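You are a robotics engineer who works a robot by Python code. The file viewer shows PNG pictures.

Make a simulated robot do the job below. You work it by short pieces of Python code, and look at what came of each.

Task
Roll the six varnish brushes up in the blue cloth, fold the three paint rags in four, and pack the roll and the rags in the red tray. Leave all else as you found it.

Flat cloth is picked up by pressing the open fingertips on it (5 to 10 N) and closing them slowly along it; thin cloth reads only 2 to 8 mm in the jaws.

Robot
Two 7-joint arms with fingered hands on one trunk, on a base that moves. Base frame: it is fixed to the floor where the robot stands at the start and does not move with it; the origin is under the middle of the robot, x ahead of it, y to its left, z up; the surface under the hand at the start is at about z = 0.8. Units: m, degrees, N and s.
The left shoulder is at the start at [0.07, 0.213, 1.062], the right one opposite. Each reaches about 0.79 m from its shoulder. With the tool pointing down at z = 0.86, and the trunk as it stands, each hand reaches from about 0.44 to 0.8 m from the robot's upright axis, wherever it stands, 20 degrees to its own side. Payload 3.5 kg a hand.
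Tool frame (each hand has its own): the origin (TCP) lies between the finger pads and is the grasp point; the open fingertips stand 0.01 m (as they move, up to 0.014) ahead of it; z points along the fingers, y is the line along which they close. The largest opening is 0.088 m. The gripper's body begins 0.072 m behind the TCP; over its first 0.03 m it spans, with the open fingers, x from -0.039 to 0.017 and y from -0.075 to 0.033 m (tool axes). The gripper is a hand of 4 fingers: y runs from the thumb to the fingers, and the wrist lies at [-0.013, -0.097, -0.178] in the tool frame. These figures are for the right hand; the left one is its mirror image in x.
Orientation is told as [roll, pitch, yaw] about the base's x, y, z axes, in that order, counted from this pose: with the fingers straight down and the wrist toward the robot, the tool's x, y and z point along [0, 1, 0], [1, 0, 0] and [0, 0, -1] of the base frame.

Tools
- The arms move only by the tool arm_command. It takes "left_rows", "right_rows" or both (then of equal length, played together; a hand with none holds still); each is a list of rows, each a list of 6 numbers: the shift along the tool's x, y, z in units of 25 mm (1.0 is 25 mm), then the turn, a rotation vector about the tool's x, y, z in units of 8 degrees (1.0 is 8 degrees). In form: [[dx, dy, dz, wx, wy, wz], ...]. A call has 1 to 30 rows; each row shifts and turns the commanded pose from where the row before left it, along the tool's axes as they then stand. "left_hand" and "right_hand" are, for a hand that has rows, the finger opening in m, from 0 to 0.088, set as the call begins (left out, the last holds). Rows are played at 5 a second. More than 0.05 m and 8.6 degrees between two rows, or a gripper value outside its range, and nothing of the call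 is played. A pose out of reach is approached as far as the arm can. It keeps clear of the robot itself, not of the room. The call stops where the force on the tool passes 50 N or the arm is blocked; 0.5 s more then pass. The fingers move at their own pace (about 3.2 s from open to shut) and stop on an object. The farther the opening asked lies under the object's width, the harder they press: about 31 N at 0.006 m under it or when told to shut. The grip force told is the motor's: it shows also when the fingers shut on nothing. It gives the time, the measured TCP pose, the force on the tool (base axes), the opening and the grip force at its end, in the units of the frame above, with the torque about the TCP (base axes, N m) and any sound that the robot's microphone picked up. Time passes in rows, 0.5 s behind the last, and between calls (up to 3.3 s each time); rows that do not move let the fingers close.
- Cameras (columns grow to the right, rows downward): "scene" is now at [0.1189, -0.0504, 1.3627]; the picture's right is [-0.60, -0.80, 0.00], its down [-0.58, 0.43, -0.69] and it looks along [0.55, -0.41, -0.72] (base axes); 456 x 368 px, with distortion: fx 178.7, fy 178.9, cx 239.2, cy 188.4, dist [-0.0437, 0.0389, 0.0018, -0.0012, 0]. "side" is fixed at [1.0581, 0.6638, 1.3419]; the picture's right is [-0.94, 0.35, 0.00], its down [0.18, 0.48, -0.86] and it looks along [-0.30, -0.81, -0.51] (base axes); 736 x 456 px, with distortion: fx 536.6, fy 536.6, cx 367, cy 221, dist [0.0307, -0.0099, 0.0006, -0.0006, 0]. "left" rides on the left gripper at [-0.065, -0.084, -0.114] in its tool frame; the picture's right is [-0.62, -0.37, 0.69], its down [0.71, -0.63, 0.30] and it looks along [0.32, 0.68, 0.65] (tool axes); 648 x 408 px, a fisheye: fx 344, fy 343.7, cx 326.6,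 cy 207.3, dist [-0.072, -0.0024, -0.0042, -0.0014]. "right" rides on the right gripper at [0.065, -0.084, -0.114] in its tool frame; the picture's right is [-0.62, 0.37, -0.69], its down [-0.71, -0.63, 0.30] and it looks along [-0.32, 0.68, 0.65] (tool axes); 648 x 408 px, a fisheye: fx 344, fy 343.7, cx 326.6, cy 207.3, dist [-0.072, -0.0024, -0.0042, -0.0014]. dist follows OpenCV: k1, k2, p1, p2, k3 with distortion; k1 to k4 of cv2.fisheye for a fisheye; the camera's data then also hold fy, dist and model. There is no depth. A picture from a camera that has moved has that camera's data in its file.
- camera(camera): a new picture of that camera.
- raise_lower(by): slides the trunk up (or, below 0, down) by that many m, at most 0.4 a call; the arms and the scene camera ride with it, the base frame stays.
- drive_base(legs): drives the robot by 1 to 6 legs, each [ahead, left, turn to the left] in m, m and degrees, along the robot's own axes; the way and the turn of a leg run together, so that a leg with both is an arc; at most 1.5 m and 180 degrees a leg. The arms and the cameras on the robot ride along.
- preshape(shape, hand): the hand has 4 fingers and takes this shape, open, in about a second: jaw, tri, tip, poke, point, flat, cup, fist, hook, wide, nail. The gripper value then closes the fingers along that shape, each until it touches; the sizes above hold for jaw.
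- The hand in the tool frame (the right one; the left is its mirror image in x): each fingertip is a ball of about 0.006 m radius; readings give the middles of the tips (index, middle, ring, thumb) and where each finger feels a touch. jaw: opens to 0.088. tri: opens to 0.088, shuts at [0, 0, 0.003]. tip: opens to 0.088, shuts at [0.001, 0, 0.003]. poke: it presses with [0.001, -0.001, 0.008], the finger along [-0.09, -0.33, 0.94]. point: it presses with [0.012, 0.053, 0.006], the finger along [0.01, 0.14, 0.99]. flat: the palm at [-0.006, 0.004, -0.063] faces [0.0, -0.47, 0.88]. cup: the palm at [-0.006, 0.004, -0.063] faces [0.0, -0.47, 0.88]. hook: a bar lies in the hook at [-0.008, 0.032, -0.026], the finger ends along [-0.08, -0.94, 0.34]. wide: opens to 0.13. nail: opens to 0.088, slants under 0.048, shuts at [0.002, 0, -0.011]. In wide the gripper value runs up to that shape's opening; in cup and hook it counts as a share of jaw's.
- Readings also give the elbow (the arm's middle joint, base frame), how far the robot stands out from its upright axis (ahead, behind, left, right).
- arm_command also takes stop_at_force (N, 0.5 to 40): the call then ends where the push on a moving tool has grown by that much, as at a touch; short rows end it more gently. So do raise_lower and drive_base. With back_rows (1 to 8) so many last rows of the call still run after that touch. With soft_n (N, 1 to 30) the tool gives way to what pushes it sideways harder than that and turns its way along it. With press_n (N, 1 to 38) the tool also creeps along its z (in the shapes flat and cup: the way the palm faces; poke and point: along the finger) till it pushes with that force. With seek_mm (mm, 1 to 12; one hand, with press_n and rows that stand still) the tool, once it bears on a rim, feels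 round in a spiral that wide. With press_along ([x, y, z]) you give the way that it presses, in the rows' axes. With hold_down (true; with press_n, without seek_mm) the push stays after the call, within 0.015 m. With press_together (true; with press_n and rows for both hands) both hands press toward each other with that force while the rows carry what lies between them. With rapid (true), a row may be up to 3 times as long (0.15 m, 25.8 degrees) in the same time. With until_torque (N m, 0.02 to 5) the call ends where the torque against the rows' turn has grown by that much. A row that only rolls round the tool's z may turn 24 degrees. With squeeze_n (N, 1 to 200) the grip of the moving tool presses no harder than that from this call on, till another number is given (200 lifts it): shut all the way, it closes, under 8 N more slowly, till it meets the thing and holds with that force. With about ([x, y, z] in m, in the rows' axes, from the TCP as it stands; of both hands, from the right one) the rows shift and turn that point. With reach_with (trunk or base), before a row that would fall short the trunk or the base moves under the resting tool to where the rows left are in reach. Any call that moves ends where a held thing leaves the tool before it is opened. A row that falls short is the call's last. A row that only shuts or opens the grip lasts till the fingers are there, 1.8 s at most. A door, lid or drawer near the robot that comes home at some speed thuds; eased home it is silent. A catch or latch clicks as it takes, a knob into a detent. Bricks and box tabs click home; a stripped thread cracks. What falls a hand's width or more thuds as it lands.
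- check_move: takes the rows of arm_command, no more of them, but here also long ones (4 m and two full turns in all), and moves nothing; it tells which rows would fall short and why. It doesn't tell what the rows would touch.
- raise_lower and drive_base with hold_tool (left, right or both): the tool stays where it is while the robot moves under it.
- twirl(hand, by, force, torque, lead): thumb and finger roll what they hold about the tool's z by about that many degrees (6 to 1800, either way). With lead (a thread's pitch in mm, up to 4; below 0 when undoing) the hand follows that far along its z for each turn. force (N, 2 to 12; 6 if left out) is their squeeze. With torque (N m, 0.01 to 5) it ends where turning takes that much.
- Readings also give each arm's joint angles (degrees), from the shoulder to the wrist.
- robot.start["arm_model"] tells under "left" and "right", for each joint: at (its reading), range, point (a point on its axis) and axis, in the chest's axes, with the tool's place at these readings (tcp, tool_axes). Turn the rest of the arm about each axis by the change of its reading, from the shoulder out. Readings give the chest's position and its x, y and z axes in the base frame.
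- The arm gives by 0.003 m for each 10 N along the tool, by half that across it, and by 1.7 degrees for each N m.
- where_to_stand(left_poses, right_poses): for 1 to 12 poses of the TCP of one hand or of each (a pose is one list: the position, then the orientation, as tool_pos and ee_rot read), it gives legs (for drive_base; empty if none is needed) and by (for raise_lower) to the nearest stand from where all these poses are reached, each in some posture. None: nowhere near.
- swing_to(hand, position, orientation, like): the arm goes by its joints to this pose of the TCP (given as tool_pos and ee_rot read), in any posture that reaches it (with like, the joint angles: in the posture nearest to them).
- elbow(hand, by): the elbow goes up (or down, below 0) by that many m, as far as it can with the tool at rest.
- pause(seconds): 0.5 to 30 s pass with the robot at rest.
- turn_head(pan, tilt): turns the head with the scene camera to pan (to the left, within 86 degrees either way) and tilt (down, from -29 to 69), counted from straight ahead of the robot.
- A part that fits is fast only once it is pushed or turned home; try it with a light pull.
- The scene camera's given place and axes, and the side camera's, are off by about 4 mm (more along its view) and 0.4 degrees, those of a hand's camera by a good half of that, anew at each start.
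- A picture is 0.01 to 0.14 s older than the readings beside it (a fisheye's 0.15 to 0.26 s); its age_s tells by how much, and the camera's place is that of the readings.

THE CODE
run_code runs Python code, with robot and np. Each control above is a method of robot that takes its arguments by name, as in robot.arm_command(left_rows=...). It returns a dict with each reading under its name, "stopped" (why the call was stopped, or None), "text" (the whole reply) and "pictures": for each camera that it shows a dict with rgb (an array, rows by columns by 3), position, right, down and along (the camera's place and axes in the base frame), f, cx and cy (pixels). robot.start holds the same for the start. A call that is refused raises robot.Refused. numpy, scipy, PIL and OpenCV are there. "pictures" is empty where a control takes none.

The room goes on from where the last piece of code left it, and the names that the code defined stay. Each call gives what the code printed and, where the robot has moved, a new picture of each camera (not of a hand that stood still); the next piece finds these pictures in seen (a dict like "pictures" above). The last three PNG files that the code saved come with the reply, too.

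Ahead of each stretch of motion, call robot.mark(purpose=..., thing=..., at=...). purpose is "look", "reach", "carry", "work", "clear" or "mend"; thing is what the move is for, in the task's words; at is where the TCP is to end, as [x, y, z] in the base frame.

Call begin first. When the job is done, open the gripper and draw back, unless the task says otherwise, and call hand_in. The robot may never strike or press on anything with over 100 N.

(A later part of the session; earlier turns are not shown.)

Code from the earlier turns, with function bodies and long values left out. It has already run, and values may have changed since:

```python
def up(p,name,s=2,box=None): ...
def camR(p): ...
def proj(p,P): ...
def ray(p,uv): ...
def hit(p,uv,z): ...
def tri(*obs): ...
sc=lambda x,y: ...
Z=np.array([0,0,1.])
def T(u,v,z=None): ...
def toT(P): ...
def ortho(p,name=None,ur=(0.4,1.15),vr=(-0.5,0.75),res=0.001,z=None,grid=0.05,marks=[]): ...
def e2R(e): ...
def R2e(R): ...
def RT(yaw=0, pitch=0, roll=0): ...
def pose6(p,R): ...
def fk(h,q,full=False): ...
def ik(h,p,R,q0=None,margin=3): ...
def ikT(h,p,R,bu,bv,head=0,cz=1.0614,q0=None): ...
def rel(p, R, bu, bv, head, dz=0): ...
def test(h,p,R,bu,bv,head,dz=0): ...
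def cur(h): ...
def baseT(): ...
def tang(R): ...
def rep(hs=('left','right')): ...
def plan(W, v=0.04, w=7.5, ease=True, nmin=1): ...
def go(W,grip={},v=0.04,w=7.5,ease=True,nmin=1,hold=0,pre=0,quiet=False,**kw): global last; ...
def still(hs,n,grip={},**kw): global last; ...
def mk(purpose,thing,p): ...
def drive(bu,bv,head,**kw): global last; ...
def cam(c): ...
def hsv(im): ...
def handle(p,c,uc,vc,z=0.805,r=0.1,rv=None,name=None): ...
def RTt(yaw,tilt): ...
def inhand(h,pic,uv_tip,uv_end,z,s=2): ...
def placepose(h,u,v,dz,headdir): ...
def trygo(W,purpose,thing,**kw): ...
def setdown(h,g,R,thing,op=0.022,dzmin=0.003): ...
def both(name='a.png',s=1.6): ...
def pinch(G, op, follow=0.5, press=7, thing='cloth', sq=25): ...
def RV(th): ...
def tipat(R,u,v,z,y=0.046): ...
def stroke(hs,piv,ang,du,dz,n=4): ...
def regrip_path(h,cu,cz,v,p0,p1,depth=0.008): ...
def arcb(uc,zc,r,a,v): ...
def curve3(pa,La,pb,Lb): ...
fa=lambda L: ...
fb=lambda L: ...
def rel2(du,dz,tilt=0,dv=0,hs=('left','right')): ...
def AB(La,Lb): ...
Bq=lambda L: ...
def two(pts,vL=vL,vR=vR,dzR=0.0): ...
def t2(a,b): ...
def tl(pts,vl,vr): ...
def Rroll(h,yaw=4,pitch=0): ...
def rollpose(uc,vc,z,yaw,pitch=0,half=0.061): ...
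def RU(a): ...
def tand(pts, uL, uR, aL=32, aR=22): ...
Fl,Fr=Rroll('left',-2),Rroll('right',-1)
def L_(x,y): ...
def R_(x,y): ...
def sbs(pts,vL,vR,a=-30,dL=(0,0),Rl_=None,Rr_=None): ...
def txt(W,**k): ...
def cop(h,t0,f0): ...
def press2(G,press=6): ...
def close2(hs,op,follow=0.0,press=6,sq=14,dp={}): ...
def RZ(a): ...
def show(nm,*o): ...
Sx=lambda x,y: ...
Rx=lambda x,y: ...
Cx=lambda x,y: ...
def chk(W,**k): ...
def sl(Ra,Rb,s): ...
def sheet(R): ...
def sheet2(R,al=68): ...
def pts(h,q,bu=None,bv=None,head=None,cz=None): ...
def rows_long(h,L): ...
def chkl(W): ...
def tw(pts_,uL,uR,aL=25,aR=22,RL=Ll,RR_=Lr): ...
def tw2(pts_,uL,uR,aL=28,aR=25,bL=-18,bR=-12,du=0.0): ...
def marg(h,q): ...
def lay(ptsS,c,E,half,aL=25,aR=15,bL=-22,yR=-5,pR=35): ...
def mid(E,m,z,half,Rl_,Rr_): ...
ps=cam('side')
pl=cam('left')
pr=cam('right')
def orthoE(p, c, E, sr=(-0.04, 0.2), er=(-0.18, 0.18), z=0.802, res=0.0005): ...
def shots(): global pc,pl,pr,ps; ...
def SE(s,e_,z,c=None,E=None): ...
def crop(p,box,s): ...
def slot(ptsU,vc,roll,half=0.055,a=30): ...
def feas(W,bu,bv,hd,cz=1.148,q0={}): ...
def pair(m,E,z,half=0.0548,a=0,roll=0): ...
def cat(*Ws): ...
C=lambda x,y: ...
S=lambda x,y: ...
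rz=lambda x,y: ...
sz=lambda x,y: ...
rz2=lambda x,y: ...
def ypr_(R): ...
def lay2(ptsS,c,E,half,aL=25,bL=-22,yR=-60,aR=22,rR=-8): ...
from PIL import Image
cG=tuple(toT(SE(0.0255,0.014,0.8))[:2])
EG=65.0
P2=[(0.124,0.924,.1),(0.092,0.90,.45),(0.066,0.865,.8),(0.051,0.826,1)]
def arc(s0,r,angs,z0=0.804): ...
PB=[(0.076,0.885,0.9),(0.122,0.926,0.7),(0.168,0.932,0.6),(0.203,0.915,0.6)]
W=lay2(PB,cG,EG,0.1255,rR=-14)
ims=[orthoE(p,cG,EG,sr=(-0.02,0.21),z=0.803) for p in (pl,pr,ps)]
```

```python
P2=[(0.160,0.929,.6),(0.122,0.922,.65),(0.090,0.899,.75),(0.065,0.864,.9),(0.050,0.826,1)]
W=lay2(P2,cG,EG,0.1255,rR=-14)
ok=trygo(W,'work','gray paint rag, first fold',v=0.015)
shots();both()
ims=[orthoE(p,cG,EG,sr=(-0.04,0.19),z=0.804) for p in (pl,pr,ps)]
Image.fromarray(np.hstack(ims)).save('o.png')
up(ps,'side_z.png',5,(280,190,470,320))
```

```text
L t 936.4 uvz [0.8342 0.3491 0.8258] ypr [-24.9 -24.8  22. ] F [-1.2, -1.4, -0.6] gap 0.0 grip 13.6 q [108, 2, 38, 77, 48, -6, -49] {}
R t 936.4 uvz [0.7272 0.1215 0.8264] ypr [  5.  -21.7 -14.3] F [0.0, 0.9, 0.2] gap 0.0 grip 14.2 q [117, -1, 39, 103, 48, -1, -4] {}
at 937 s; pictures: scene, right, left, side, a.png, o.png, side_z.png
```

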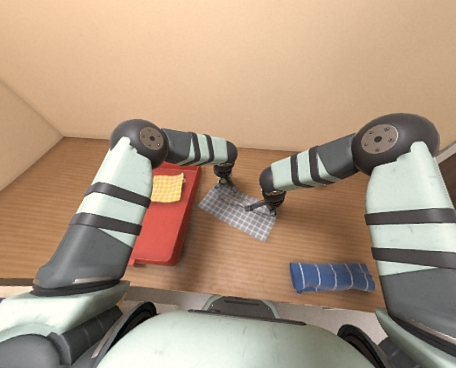

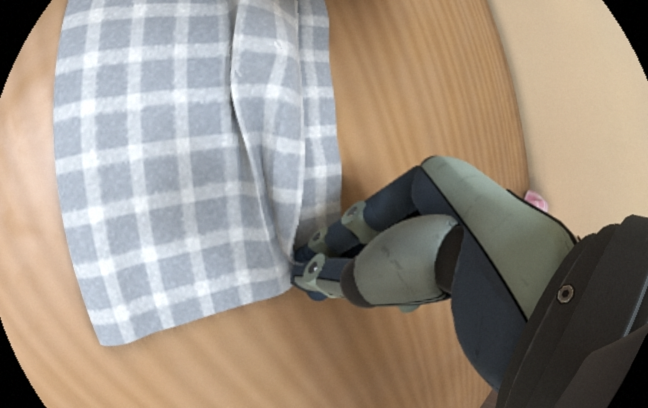

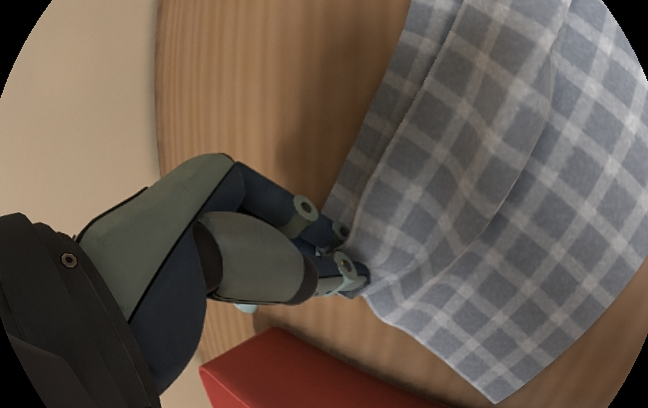

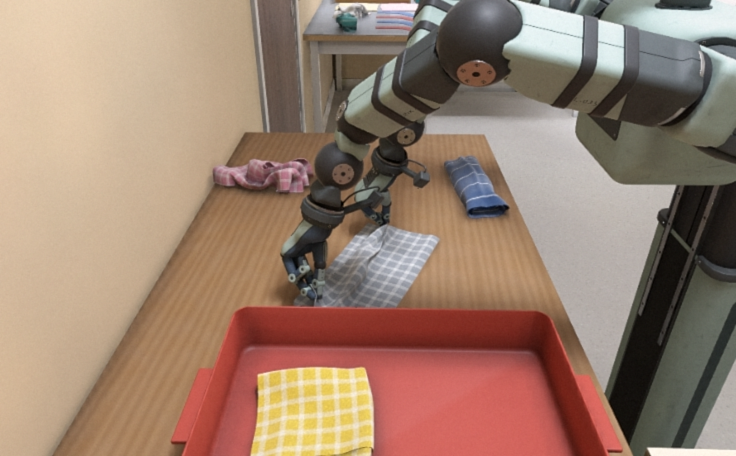

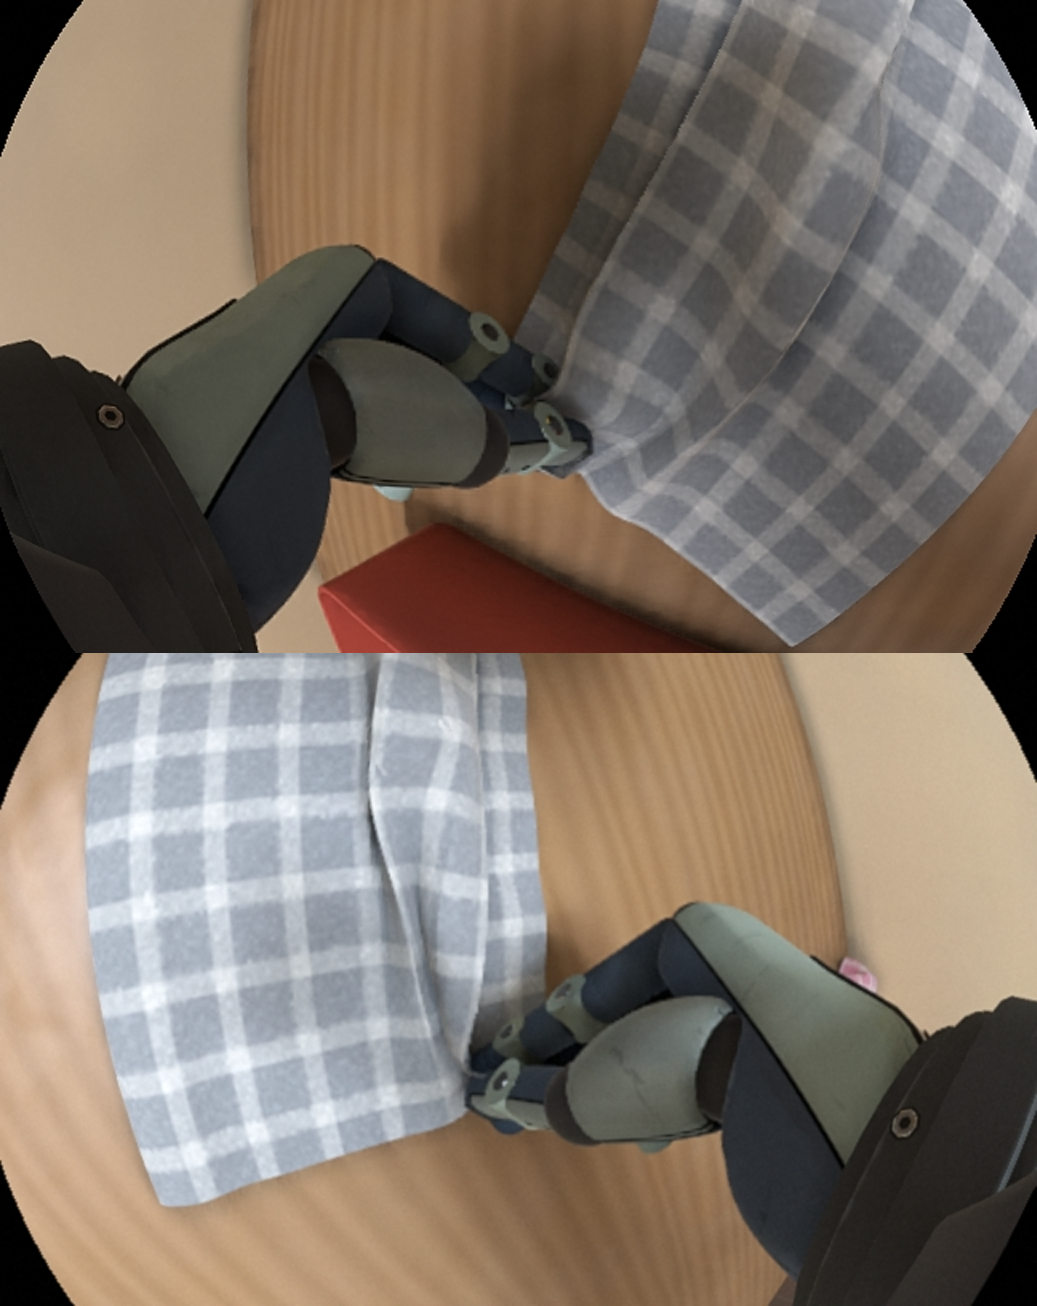

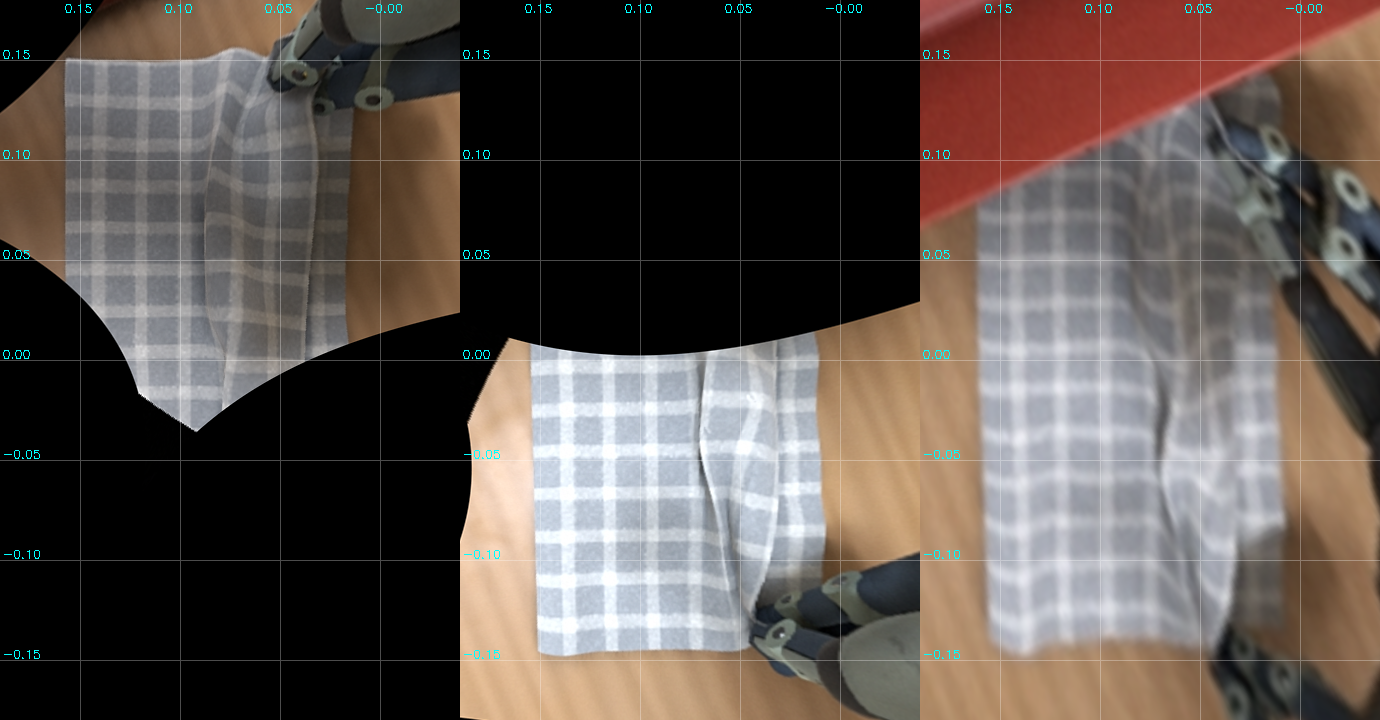

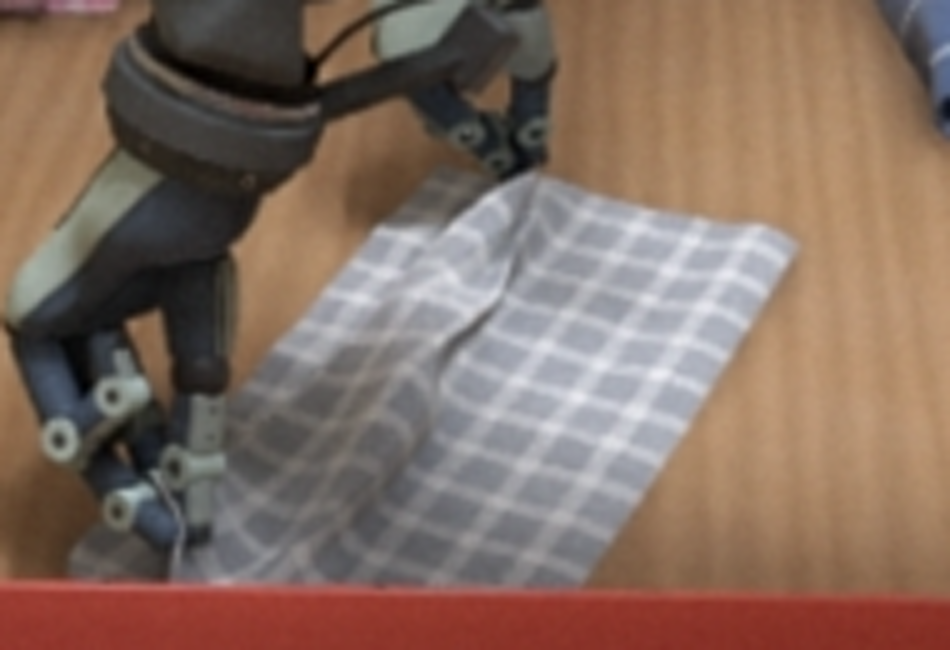

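```python
def f2(sR,sL,e_,z,c=None,E=None,zL=None):
    E_=EG if E is None else E
    return {'left':[(SE(sL,e_,z if zL is None else zL,c,E),RZ(E_)@Fl)],'right':[(SE(sR,e_,z,c,E),RZ(E_)@Fr)]}
pL,RL=cur('left');pR,RR=cur('right')
nG=SE(1,0,0)-SE(0,0,0);eG=SE(0,1,0)-SE(0,0,0)
Wrel={'left':[(pL-0.012*nG+0.001*Z,RL),(pL-0.032*nG+0.016*Z,RL),(SE(0.06,0.085,0.885),sl(RL,RZ(EG)@Fl,0.4))],
      'right':[(pR-0.012*nG+0.001*Z,RR),(pR-0.032*nG+0.016*Z,RR),(SE(0.012,-0.085,0.885),sl(RR,RZ(EG)@Fr,0.4))]}
Wpre=f2(0.020,0.139,0.002,0.86)
Wg=f2(0.020,0.139,0.002,0.81)
print(chkl(cat(Wrel,Wpre,Wg)))
m=toT(SE(0.0795,0.002,0))[:2];print(m)
Wl=cat(pair(m,EG,0.94,half=0.0595),pair((0.73,0.31),25,1.02,half=0.0595),pair((0.685,0.405),-22,1.04,half=0.0595,a=12,roll=6))
print(chkl(cat(Wrel,Wpre,Wg,Wl)))
print(toT(Wg['left'][0][0]),toT(Wg['right'][0][0]))
```

```text
(True, '')
[0.7537 0.2503]
(True, '')
[0.6998 0.2754 0.81  ] [0.8076 0.2251 0.81  ]
at 937 s; pictures: scene, side
```

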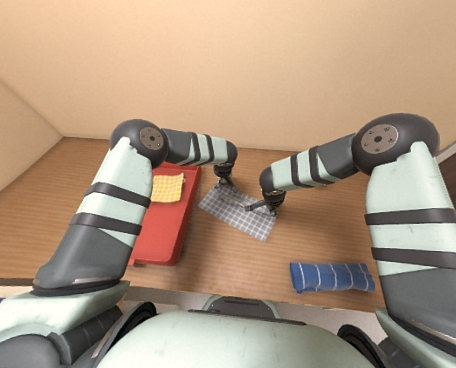

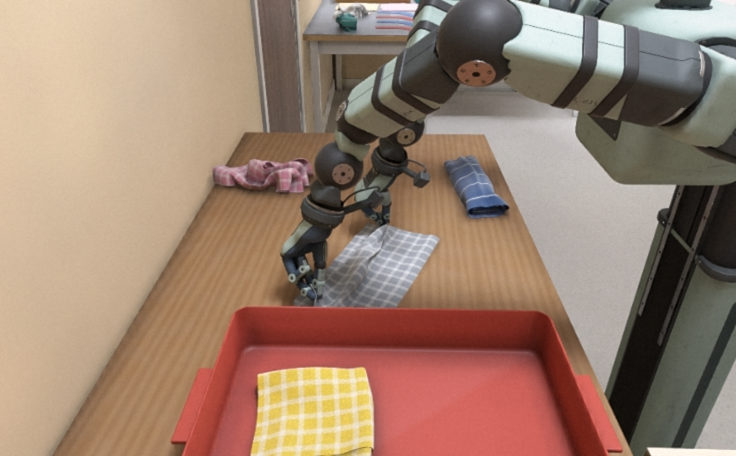

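```python
Wrel={'left':[(pL-0.010*nG+0.001*Z,RL),(pL-0.026*nG+0.020*Z,RL),(SE(0.06,0.085,0.885),sl(RL,RZ(EG)@Fl,0.4))],
      'right':[(pR-0.010*nG+0.001*Z,RR),(pR-0.026*nG+0.020*Z,RR),(SE(0.012,-0.085,0.885),sl(RR,RZ(EG)@Fr,0.4))]}
Wpre=f2(0.020,0.139,0.002,0.865)
ok=trygo(cat(Wrel,Wpre),'reach','gray paint rag, middle line for the second fold',grip={'left':0.034,'right':0.034},v=[0.0022,0.009,0.022,0.022],w=7,pre=1)
shots();both()
ims=[orthoE(p,cG,EG,sr=(-0.04,0.19),z=0.804) for p in (pl,pr,ps)]
Image.fromarray(np.hstack(ims)).save('o.png')
up(ps,'side_z.png',5,(280,190,470,320))
```

```text
L t 942.9 uvz [0.6989 0.276  0.8655] ypr [55.5  0.1 -6.6] F [-0.8, -0.3, -0.9] gap 0.034 grip 0.1 q [120, -15, 49, 112, 72, -2, 85] {}
R t 942.9 uvz [0.8079 0.2259 0.8654] ypr [73.8 -0.1  7.2] F [0.5, 1.3, -0.3] gap 0.0332 grip 0.0 q [108, 10, 38, 78, 3, -28, -70] {}
at 943 s; pictures: scene, right, left, side, a.png, o.png, side_z.png
```

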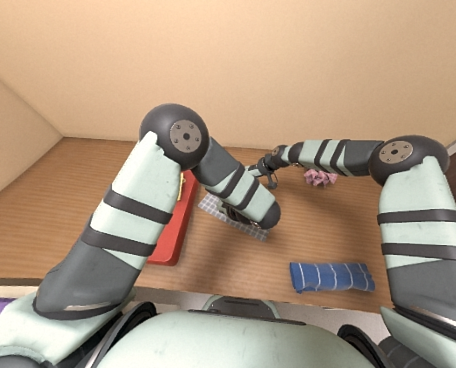

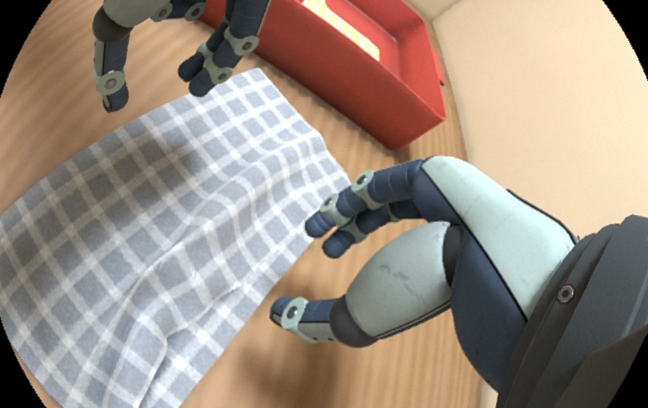

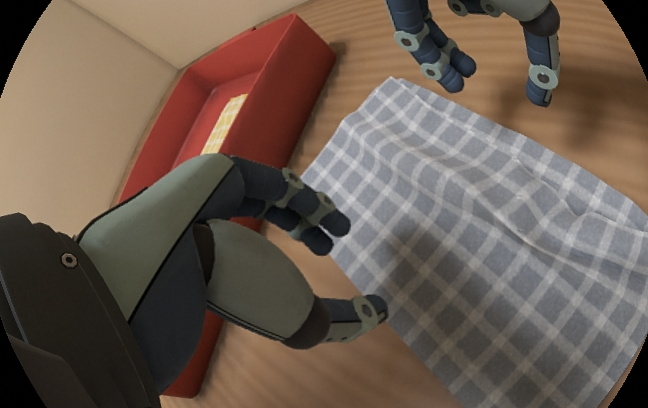

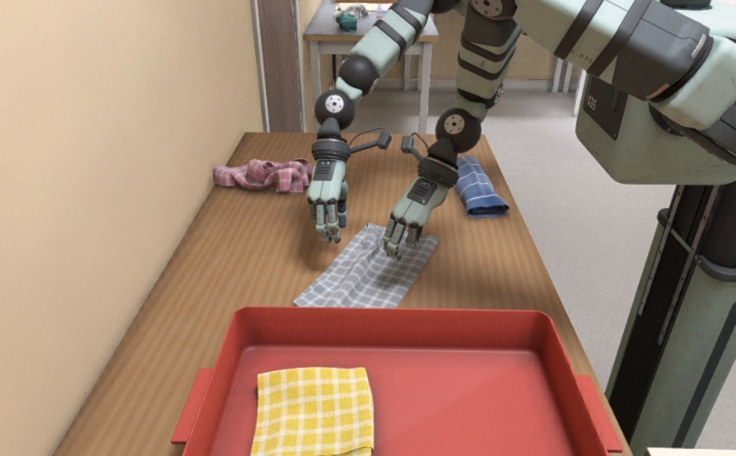

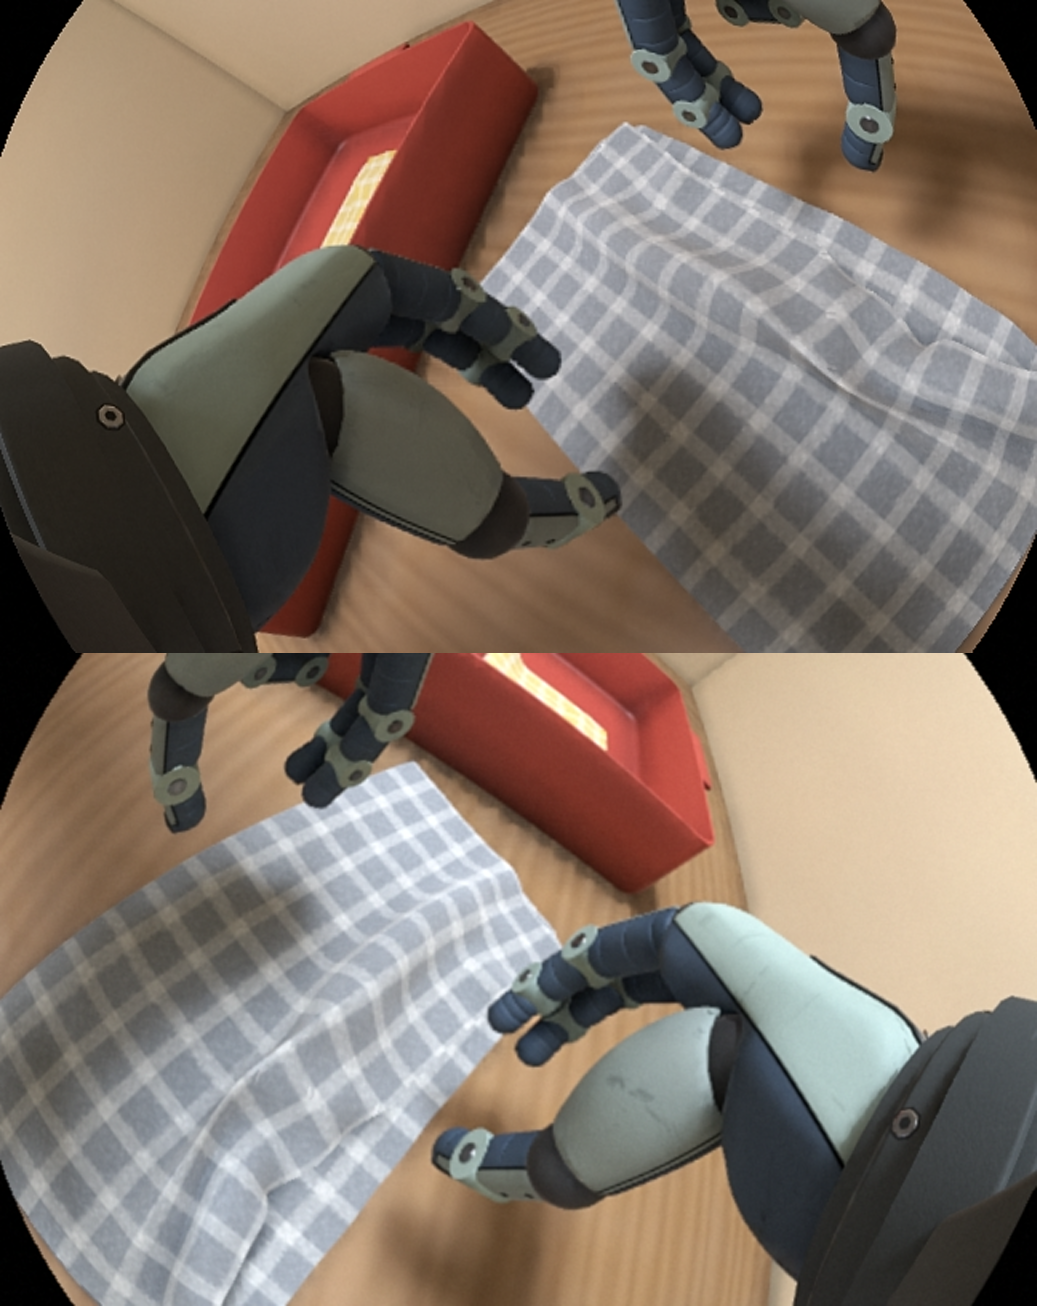

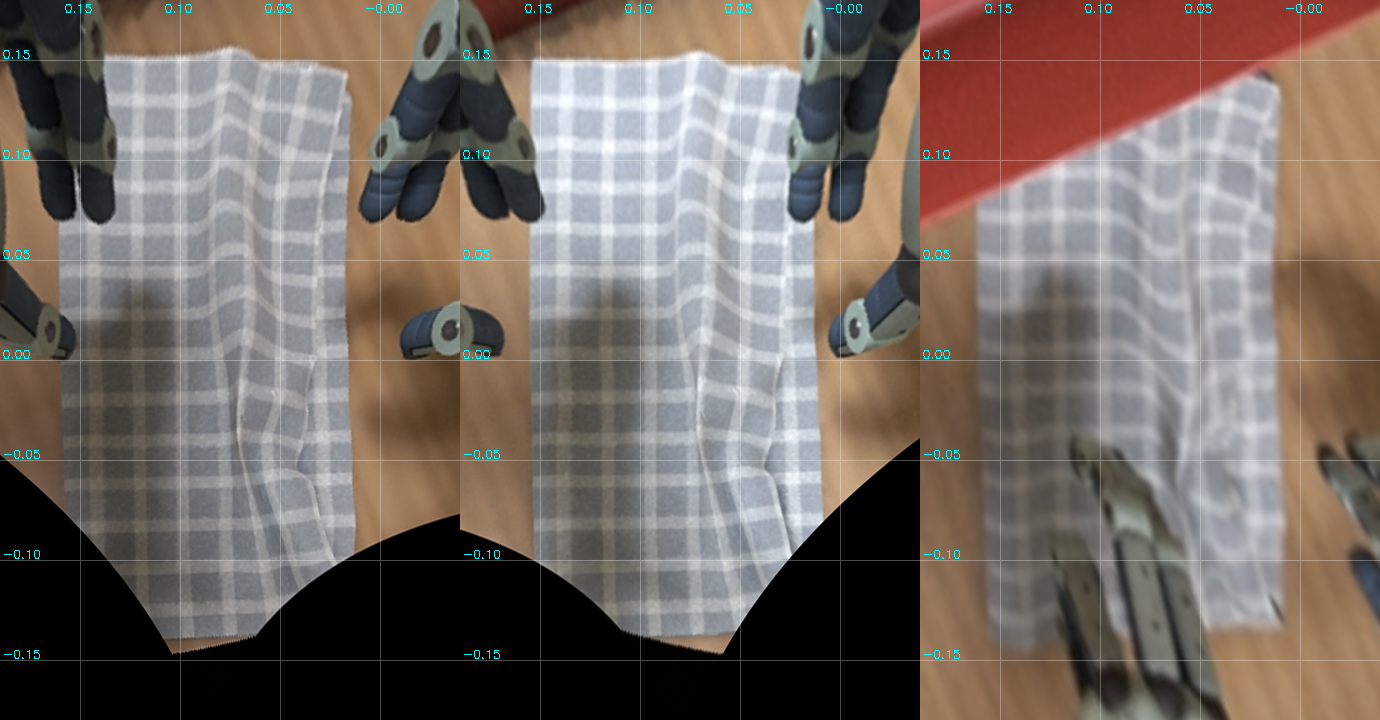

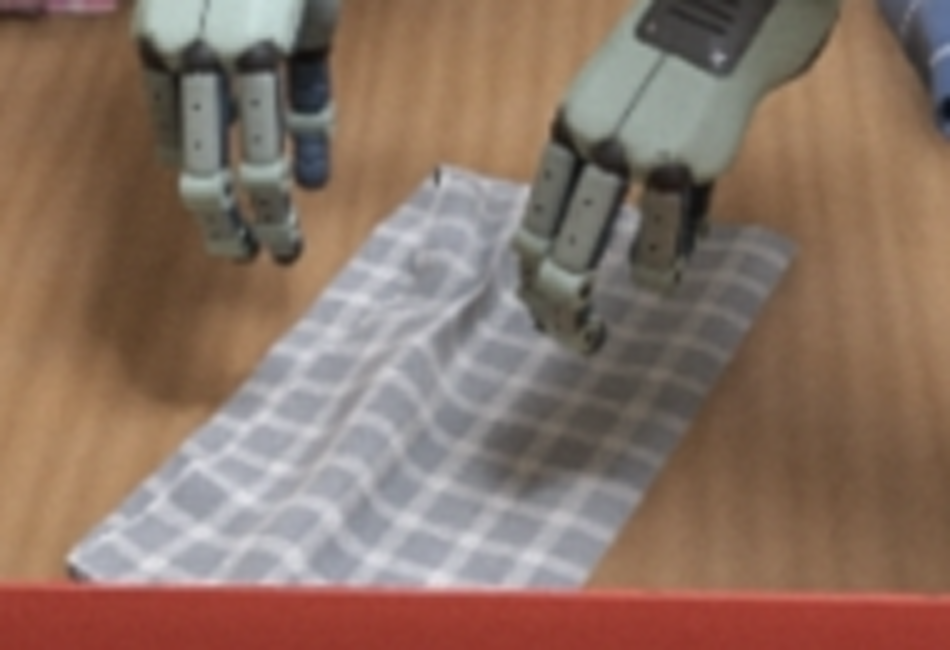

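```python
G={'left':(SE(0.1435,0.0065,0.8135),RZ(EG)@Fl),'right':(SE(0.0212,0.0065,0.8125),RZ(EG-2)@Fr)}
mk('reach','gray paint rag, middle line',G['right'][0])
go({h:[(G[h][0]+0.012*Z,G[h][1])] for h in G},v=0.016,quiet=True)
b0=press2(G,6)
shots();both()
```

```text
L t 946.1 uvz [0.6986 0.2821 0.8096] ypr [56.   0.4 -7. ] F [-1.2, 0.3, 7.6] gap 0.035 grip 0.1 q [111, -19, 42, 107, 70, 4, 88] {}
R t 946.1 uvz [0.8075 0.2298 0.8091] ypr [72.   0.2  6.8] F [0.7, -0.2, 5.9] gap 0.0336 grip 0.1 q [100, 8, 37, 74, 0, -23, -71] {}
left cop x,y,F [0.0018 0.0131 8.4486] half 0.0235
right cop x,y,F [-0.0068  0.0119  5.9598] half 0.0228
at 946 s; pictures: scene, right, left, side, a.png
```

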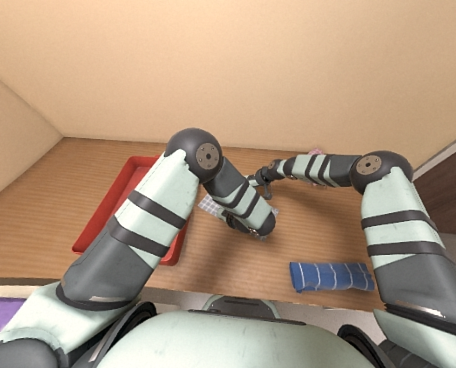

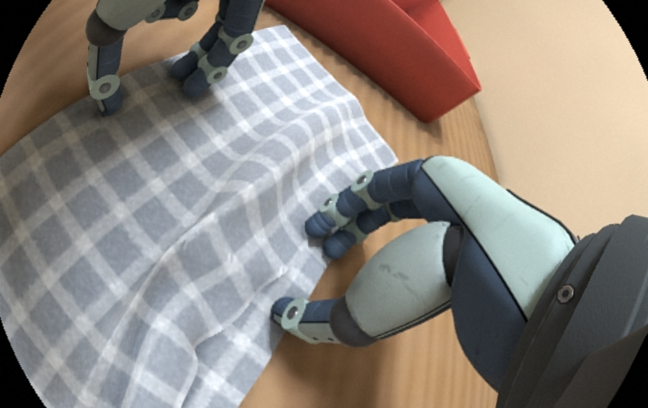

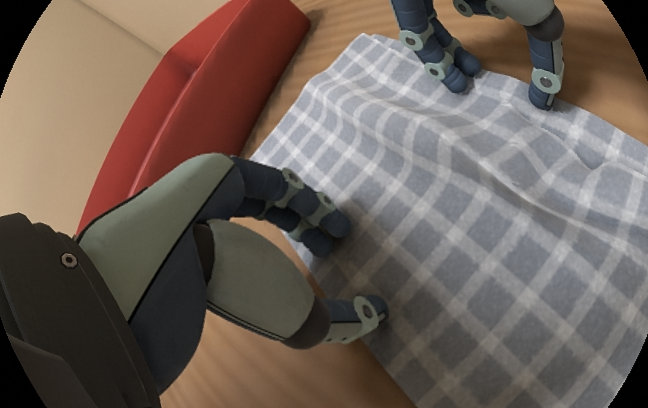

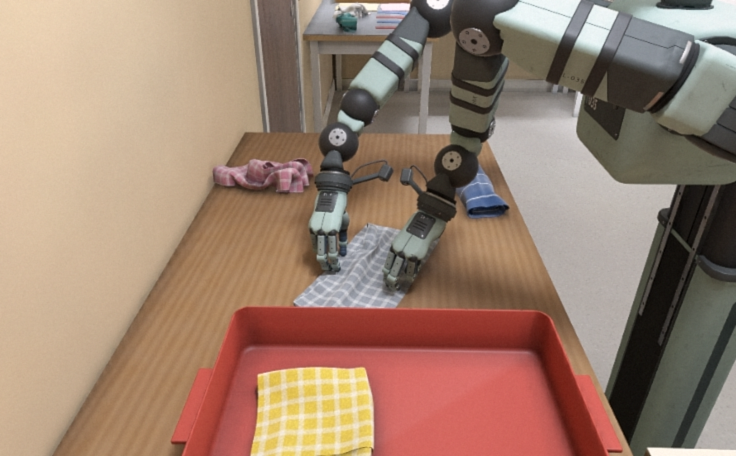

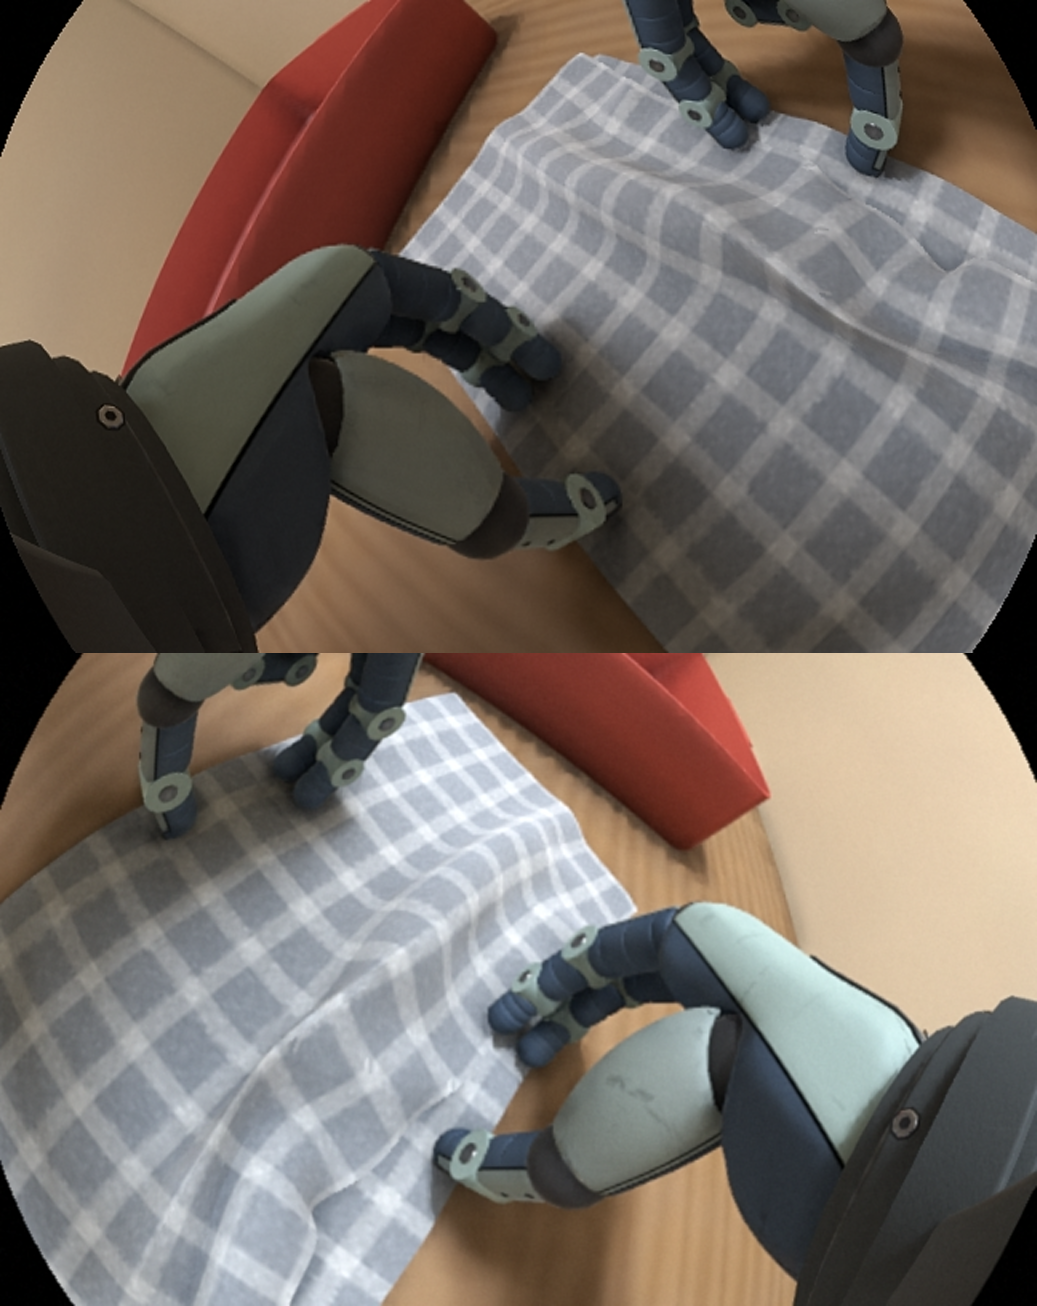

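```python
mk('work','gray paint rag, pinch the middle line',cur('right')[0])
last=robot.arm_command(left_rows=[[0,0,0,-0.15,0,0],[0]*6],right_rows=[[0,0,0,-0.15,0,0],[0]*6],press_n=6,hold_down=True)
for h in ('left','right'): print(h,np.round(cop(h,*b0[h]),4))
close2(['left','right'],0.034,0,6,14)
shots();both()
```

```text
left [0.0033 0.0026 8.5282]
right [-0.0108 -0.0097  6.5771]
L t 950.8 uvz [0.6983 0.2805 0.8104] ypr [56.   1.2 -7.1] F [-2.1, -1.2, 7.1] gap 0.0 grip 14.0 q [111, -20, 42, 107, 70, 4, 88] {}
R t 950.8 uvz [0.8072 0.23   0.8094] ypr [71.9  1.3  7. ] F [0.4, 1.4, 4.5] gap 0.0 grip 13.7 q [100, 8, 37, 74, -1, -23, -72] {}
left [[-0.0078, 0.0037, 0.0041], [0.0052, 0.0052, 0.0047], [0.0207, -0.0028, -0.0553], [-0.0012, -0.0087, 0.0036]]
right [[0.007, 0.0028, 0.0033], [-0.0063, 0.0023, 0.0033], [-0.0213, -0.0028, -0.055], [0.0005, -0.0103, 0.0036]]
at 951 s; pictures: scene, right, left, side, a.png
```

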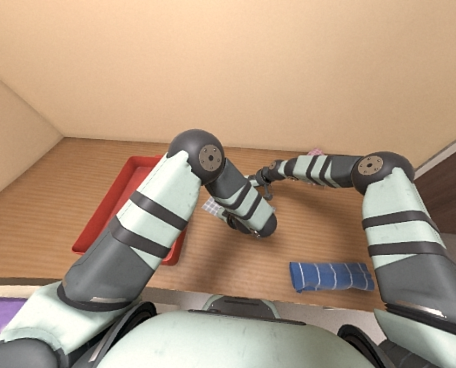

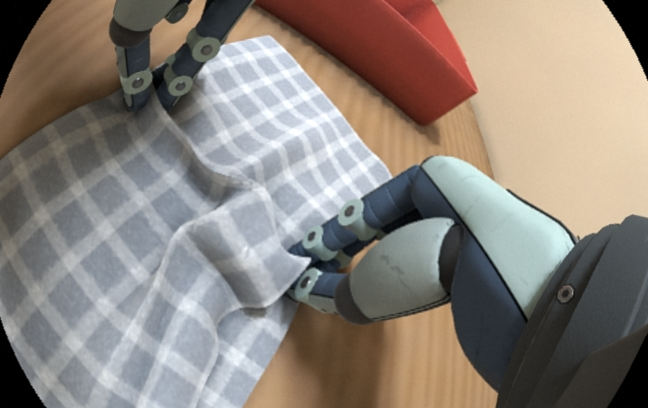

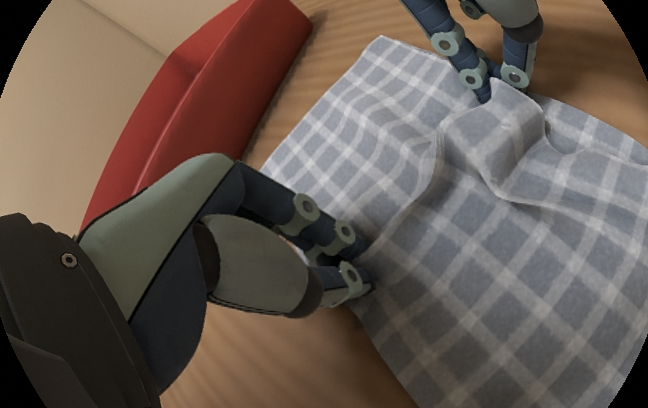

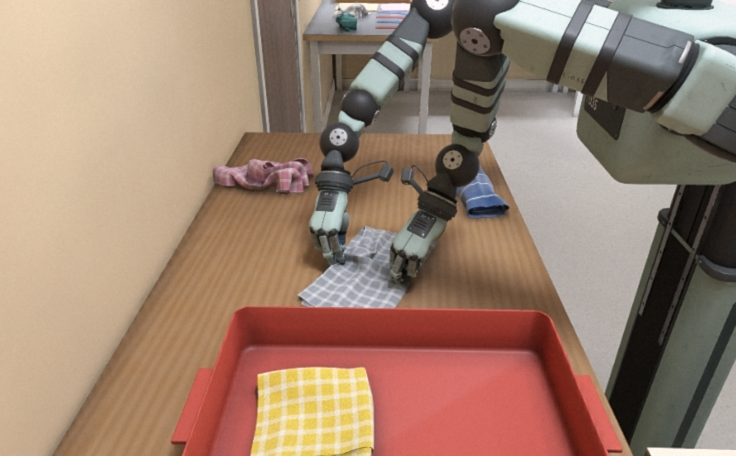

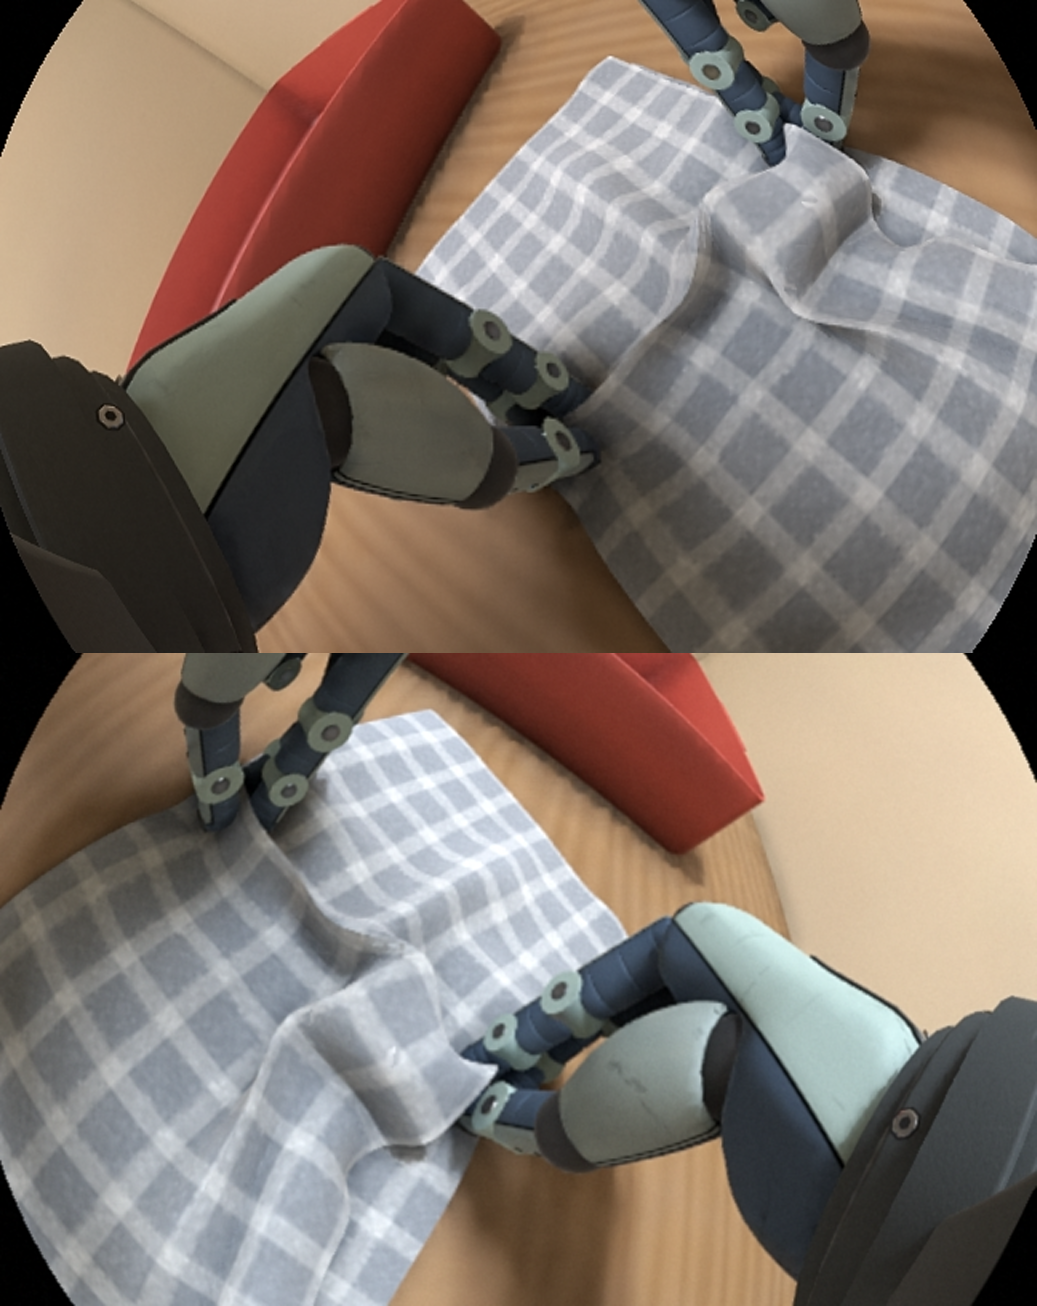

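```python
pL,RL=cur('left');pR,RR=cur('right');m=toT((pL+pR)/2)[:2];hf=np.linalg.norm((pL-pR)[:2])/2;print(m,hf)
W={'left':[(pL+0.03*Z,RL),(pL+0.125*Z,RL)],'right':[(pR+0.031*Z,RR),(pR+0.126*Z,RR)]}
ok=trygo(W,'work','gray paint rag, second fold',v=[0.008,0.016])
shots();both()
up(ps,'side_z.png',5,(280,150,470,320))
```

```text
[0.7527 0.2553] 0.0600155188263836
L t 953.2 uvz [0.6981 0.2813 0.9332] ypr [56.1  1.1 -7. ] F [-0.1, -2.0, -0.8] gap 0.0 grip 13.9 q [133, -13, 53, 117, 71, -11, 83] {}
R t 953.2 uvz [0.8062 0.23   0.9328] ypr [71.9  1.3  7.1] F [-0.2, 2.7, -0.2] gap 0.0 grip 14.0 q [117, 12, 40, 84, 3, -29, -64] {}
at 954 s; pictures: scene, right, left, side, a.png, side_z.png
```

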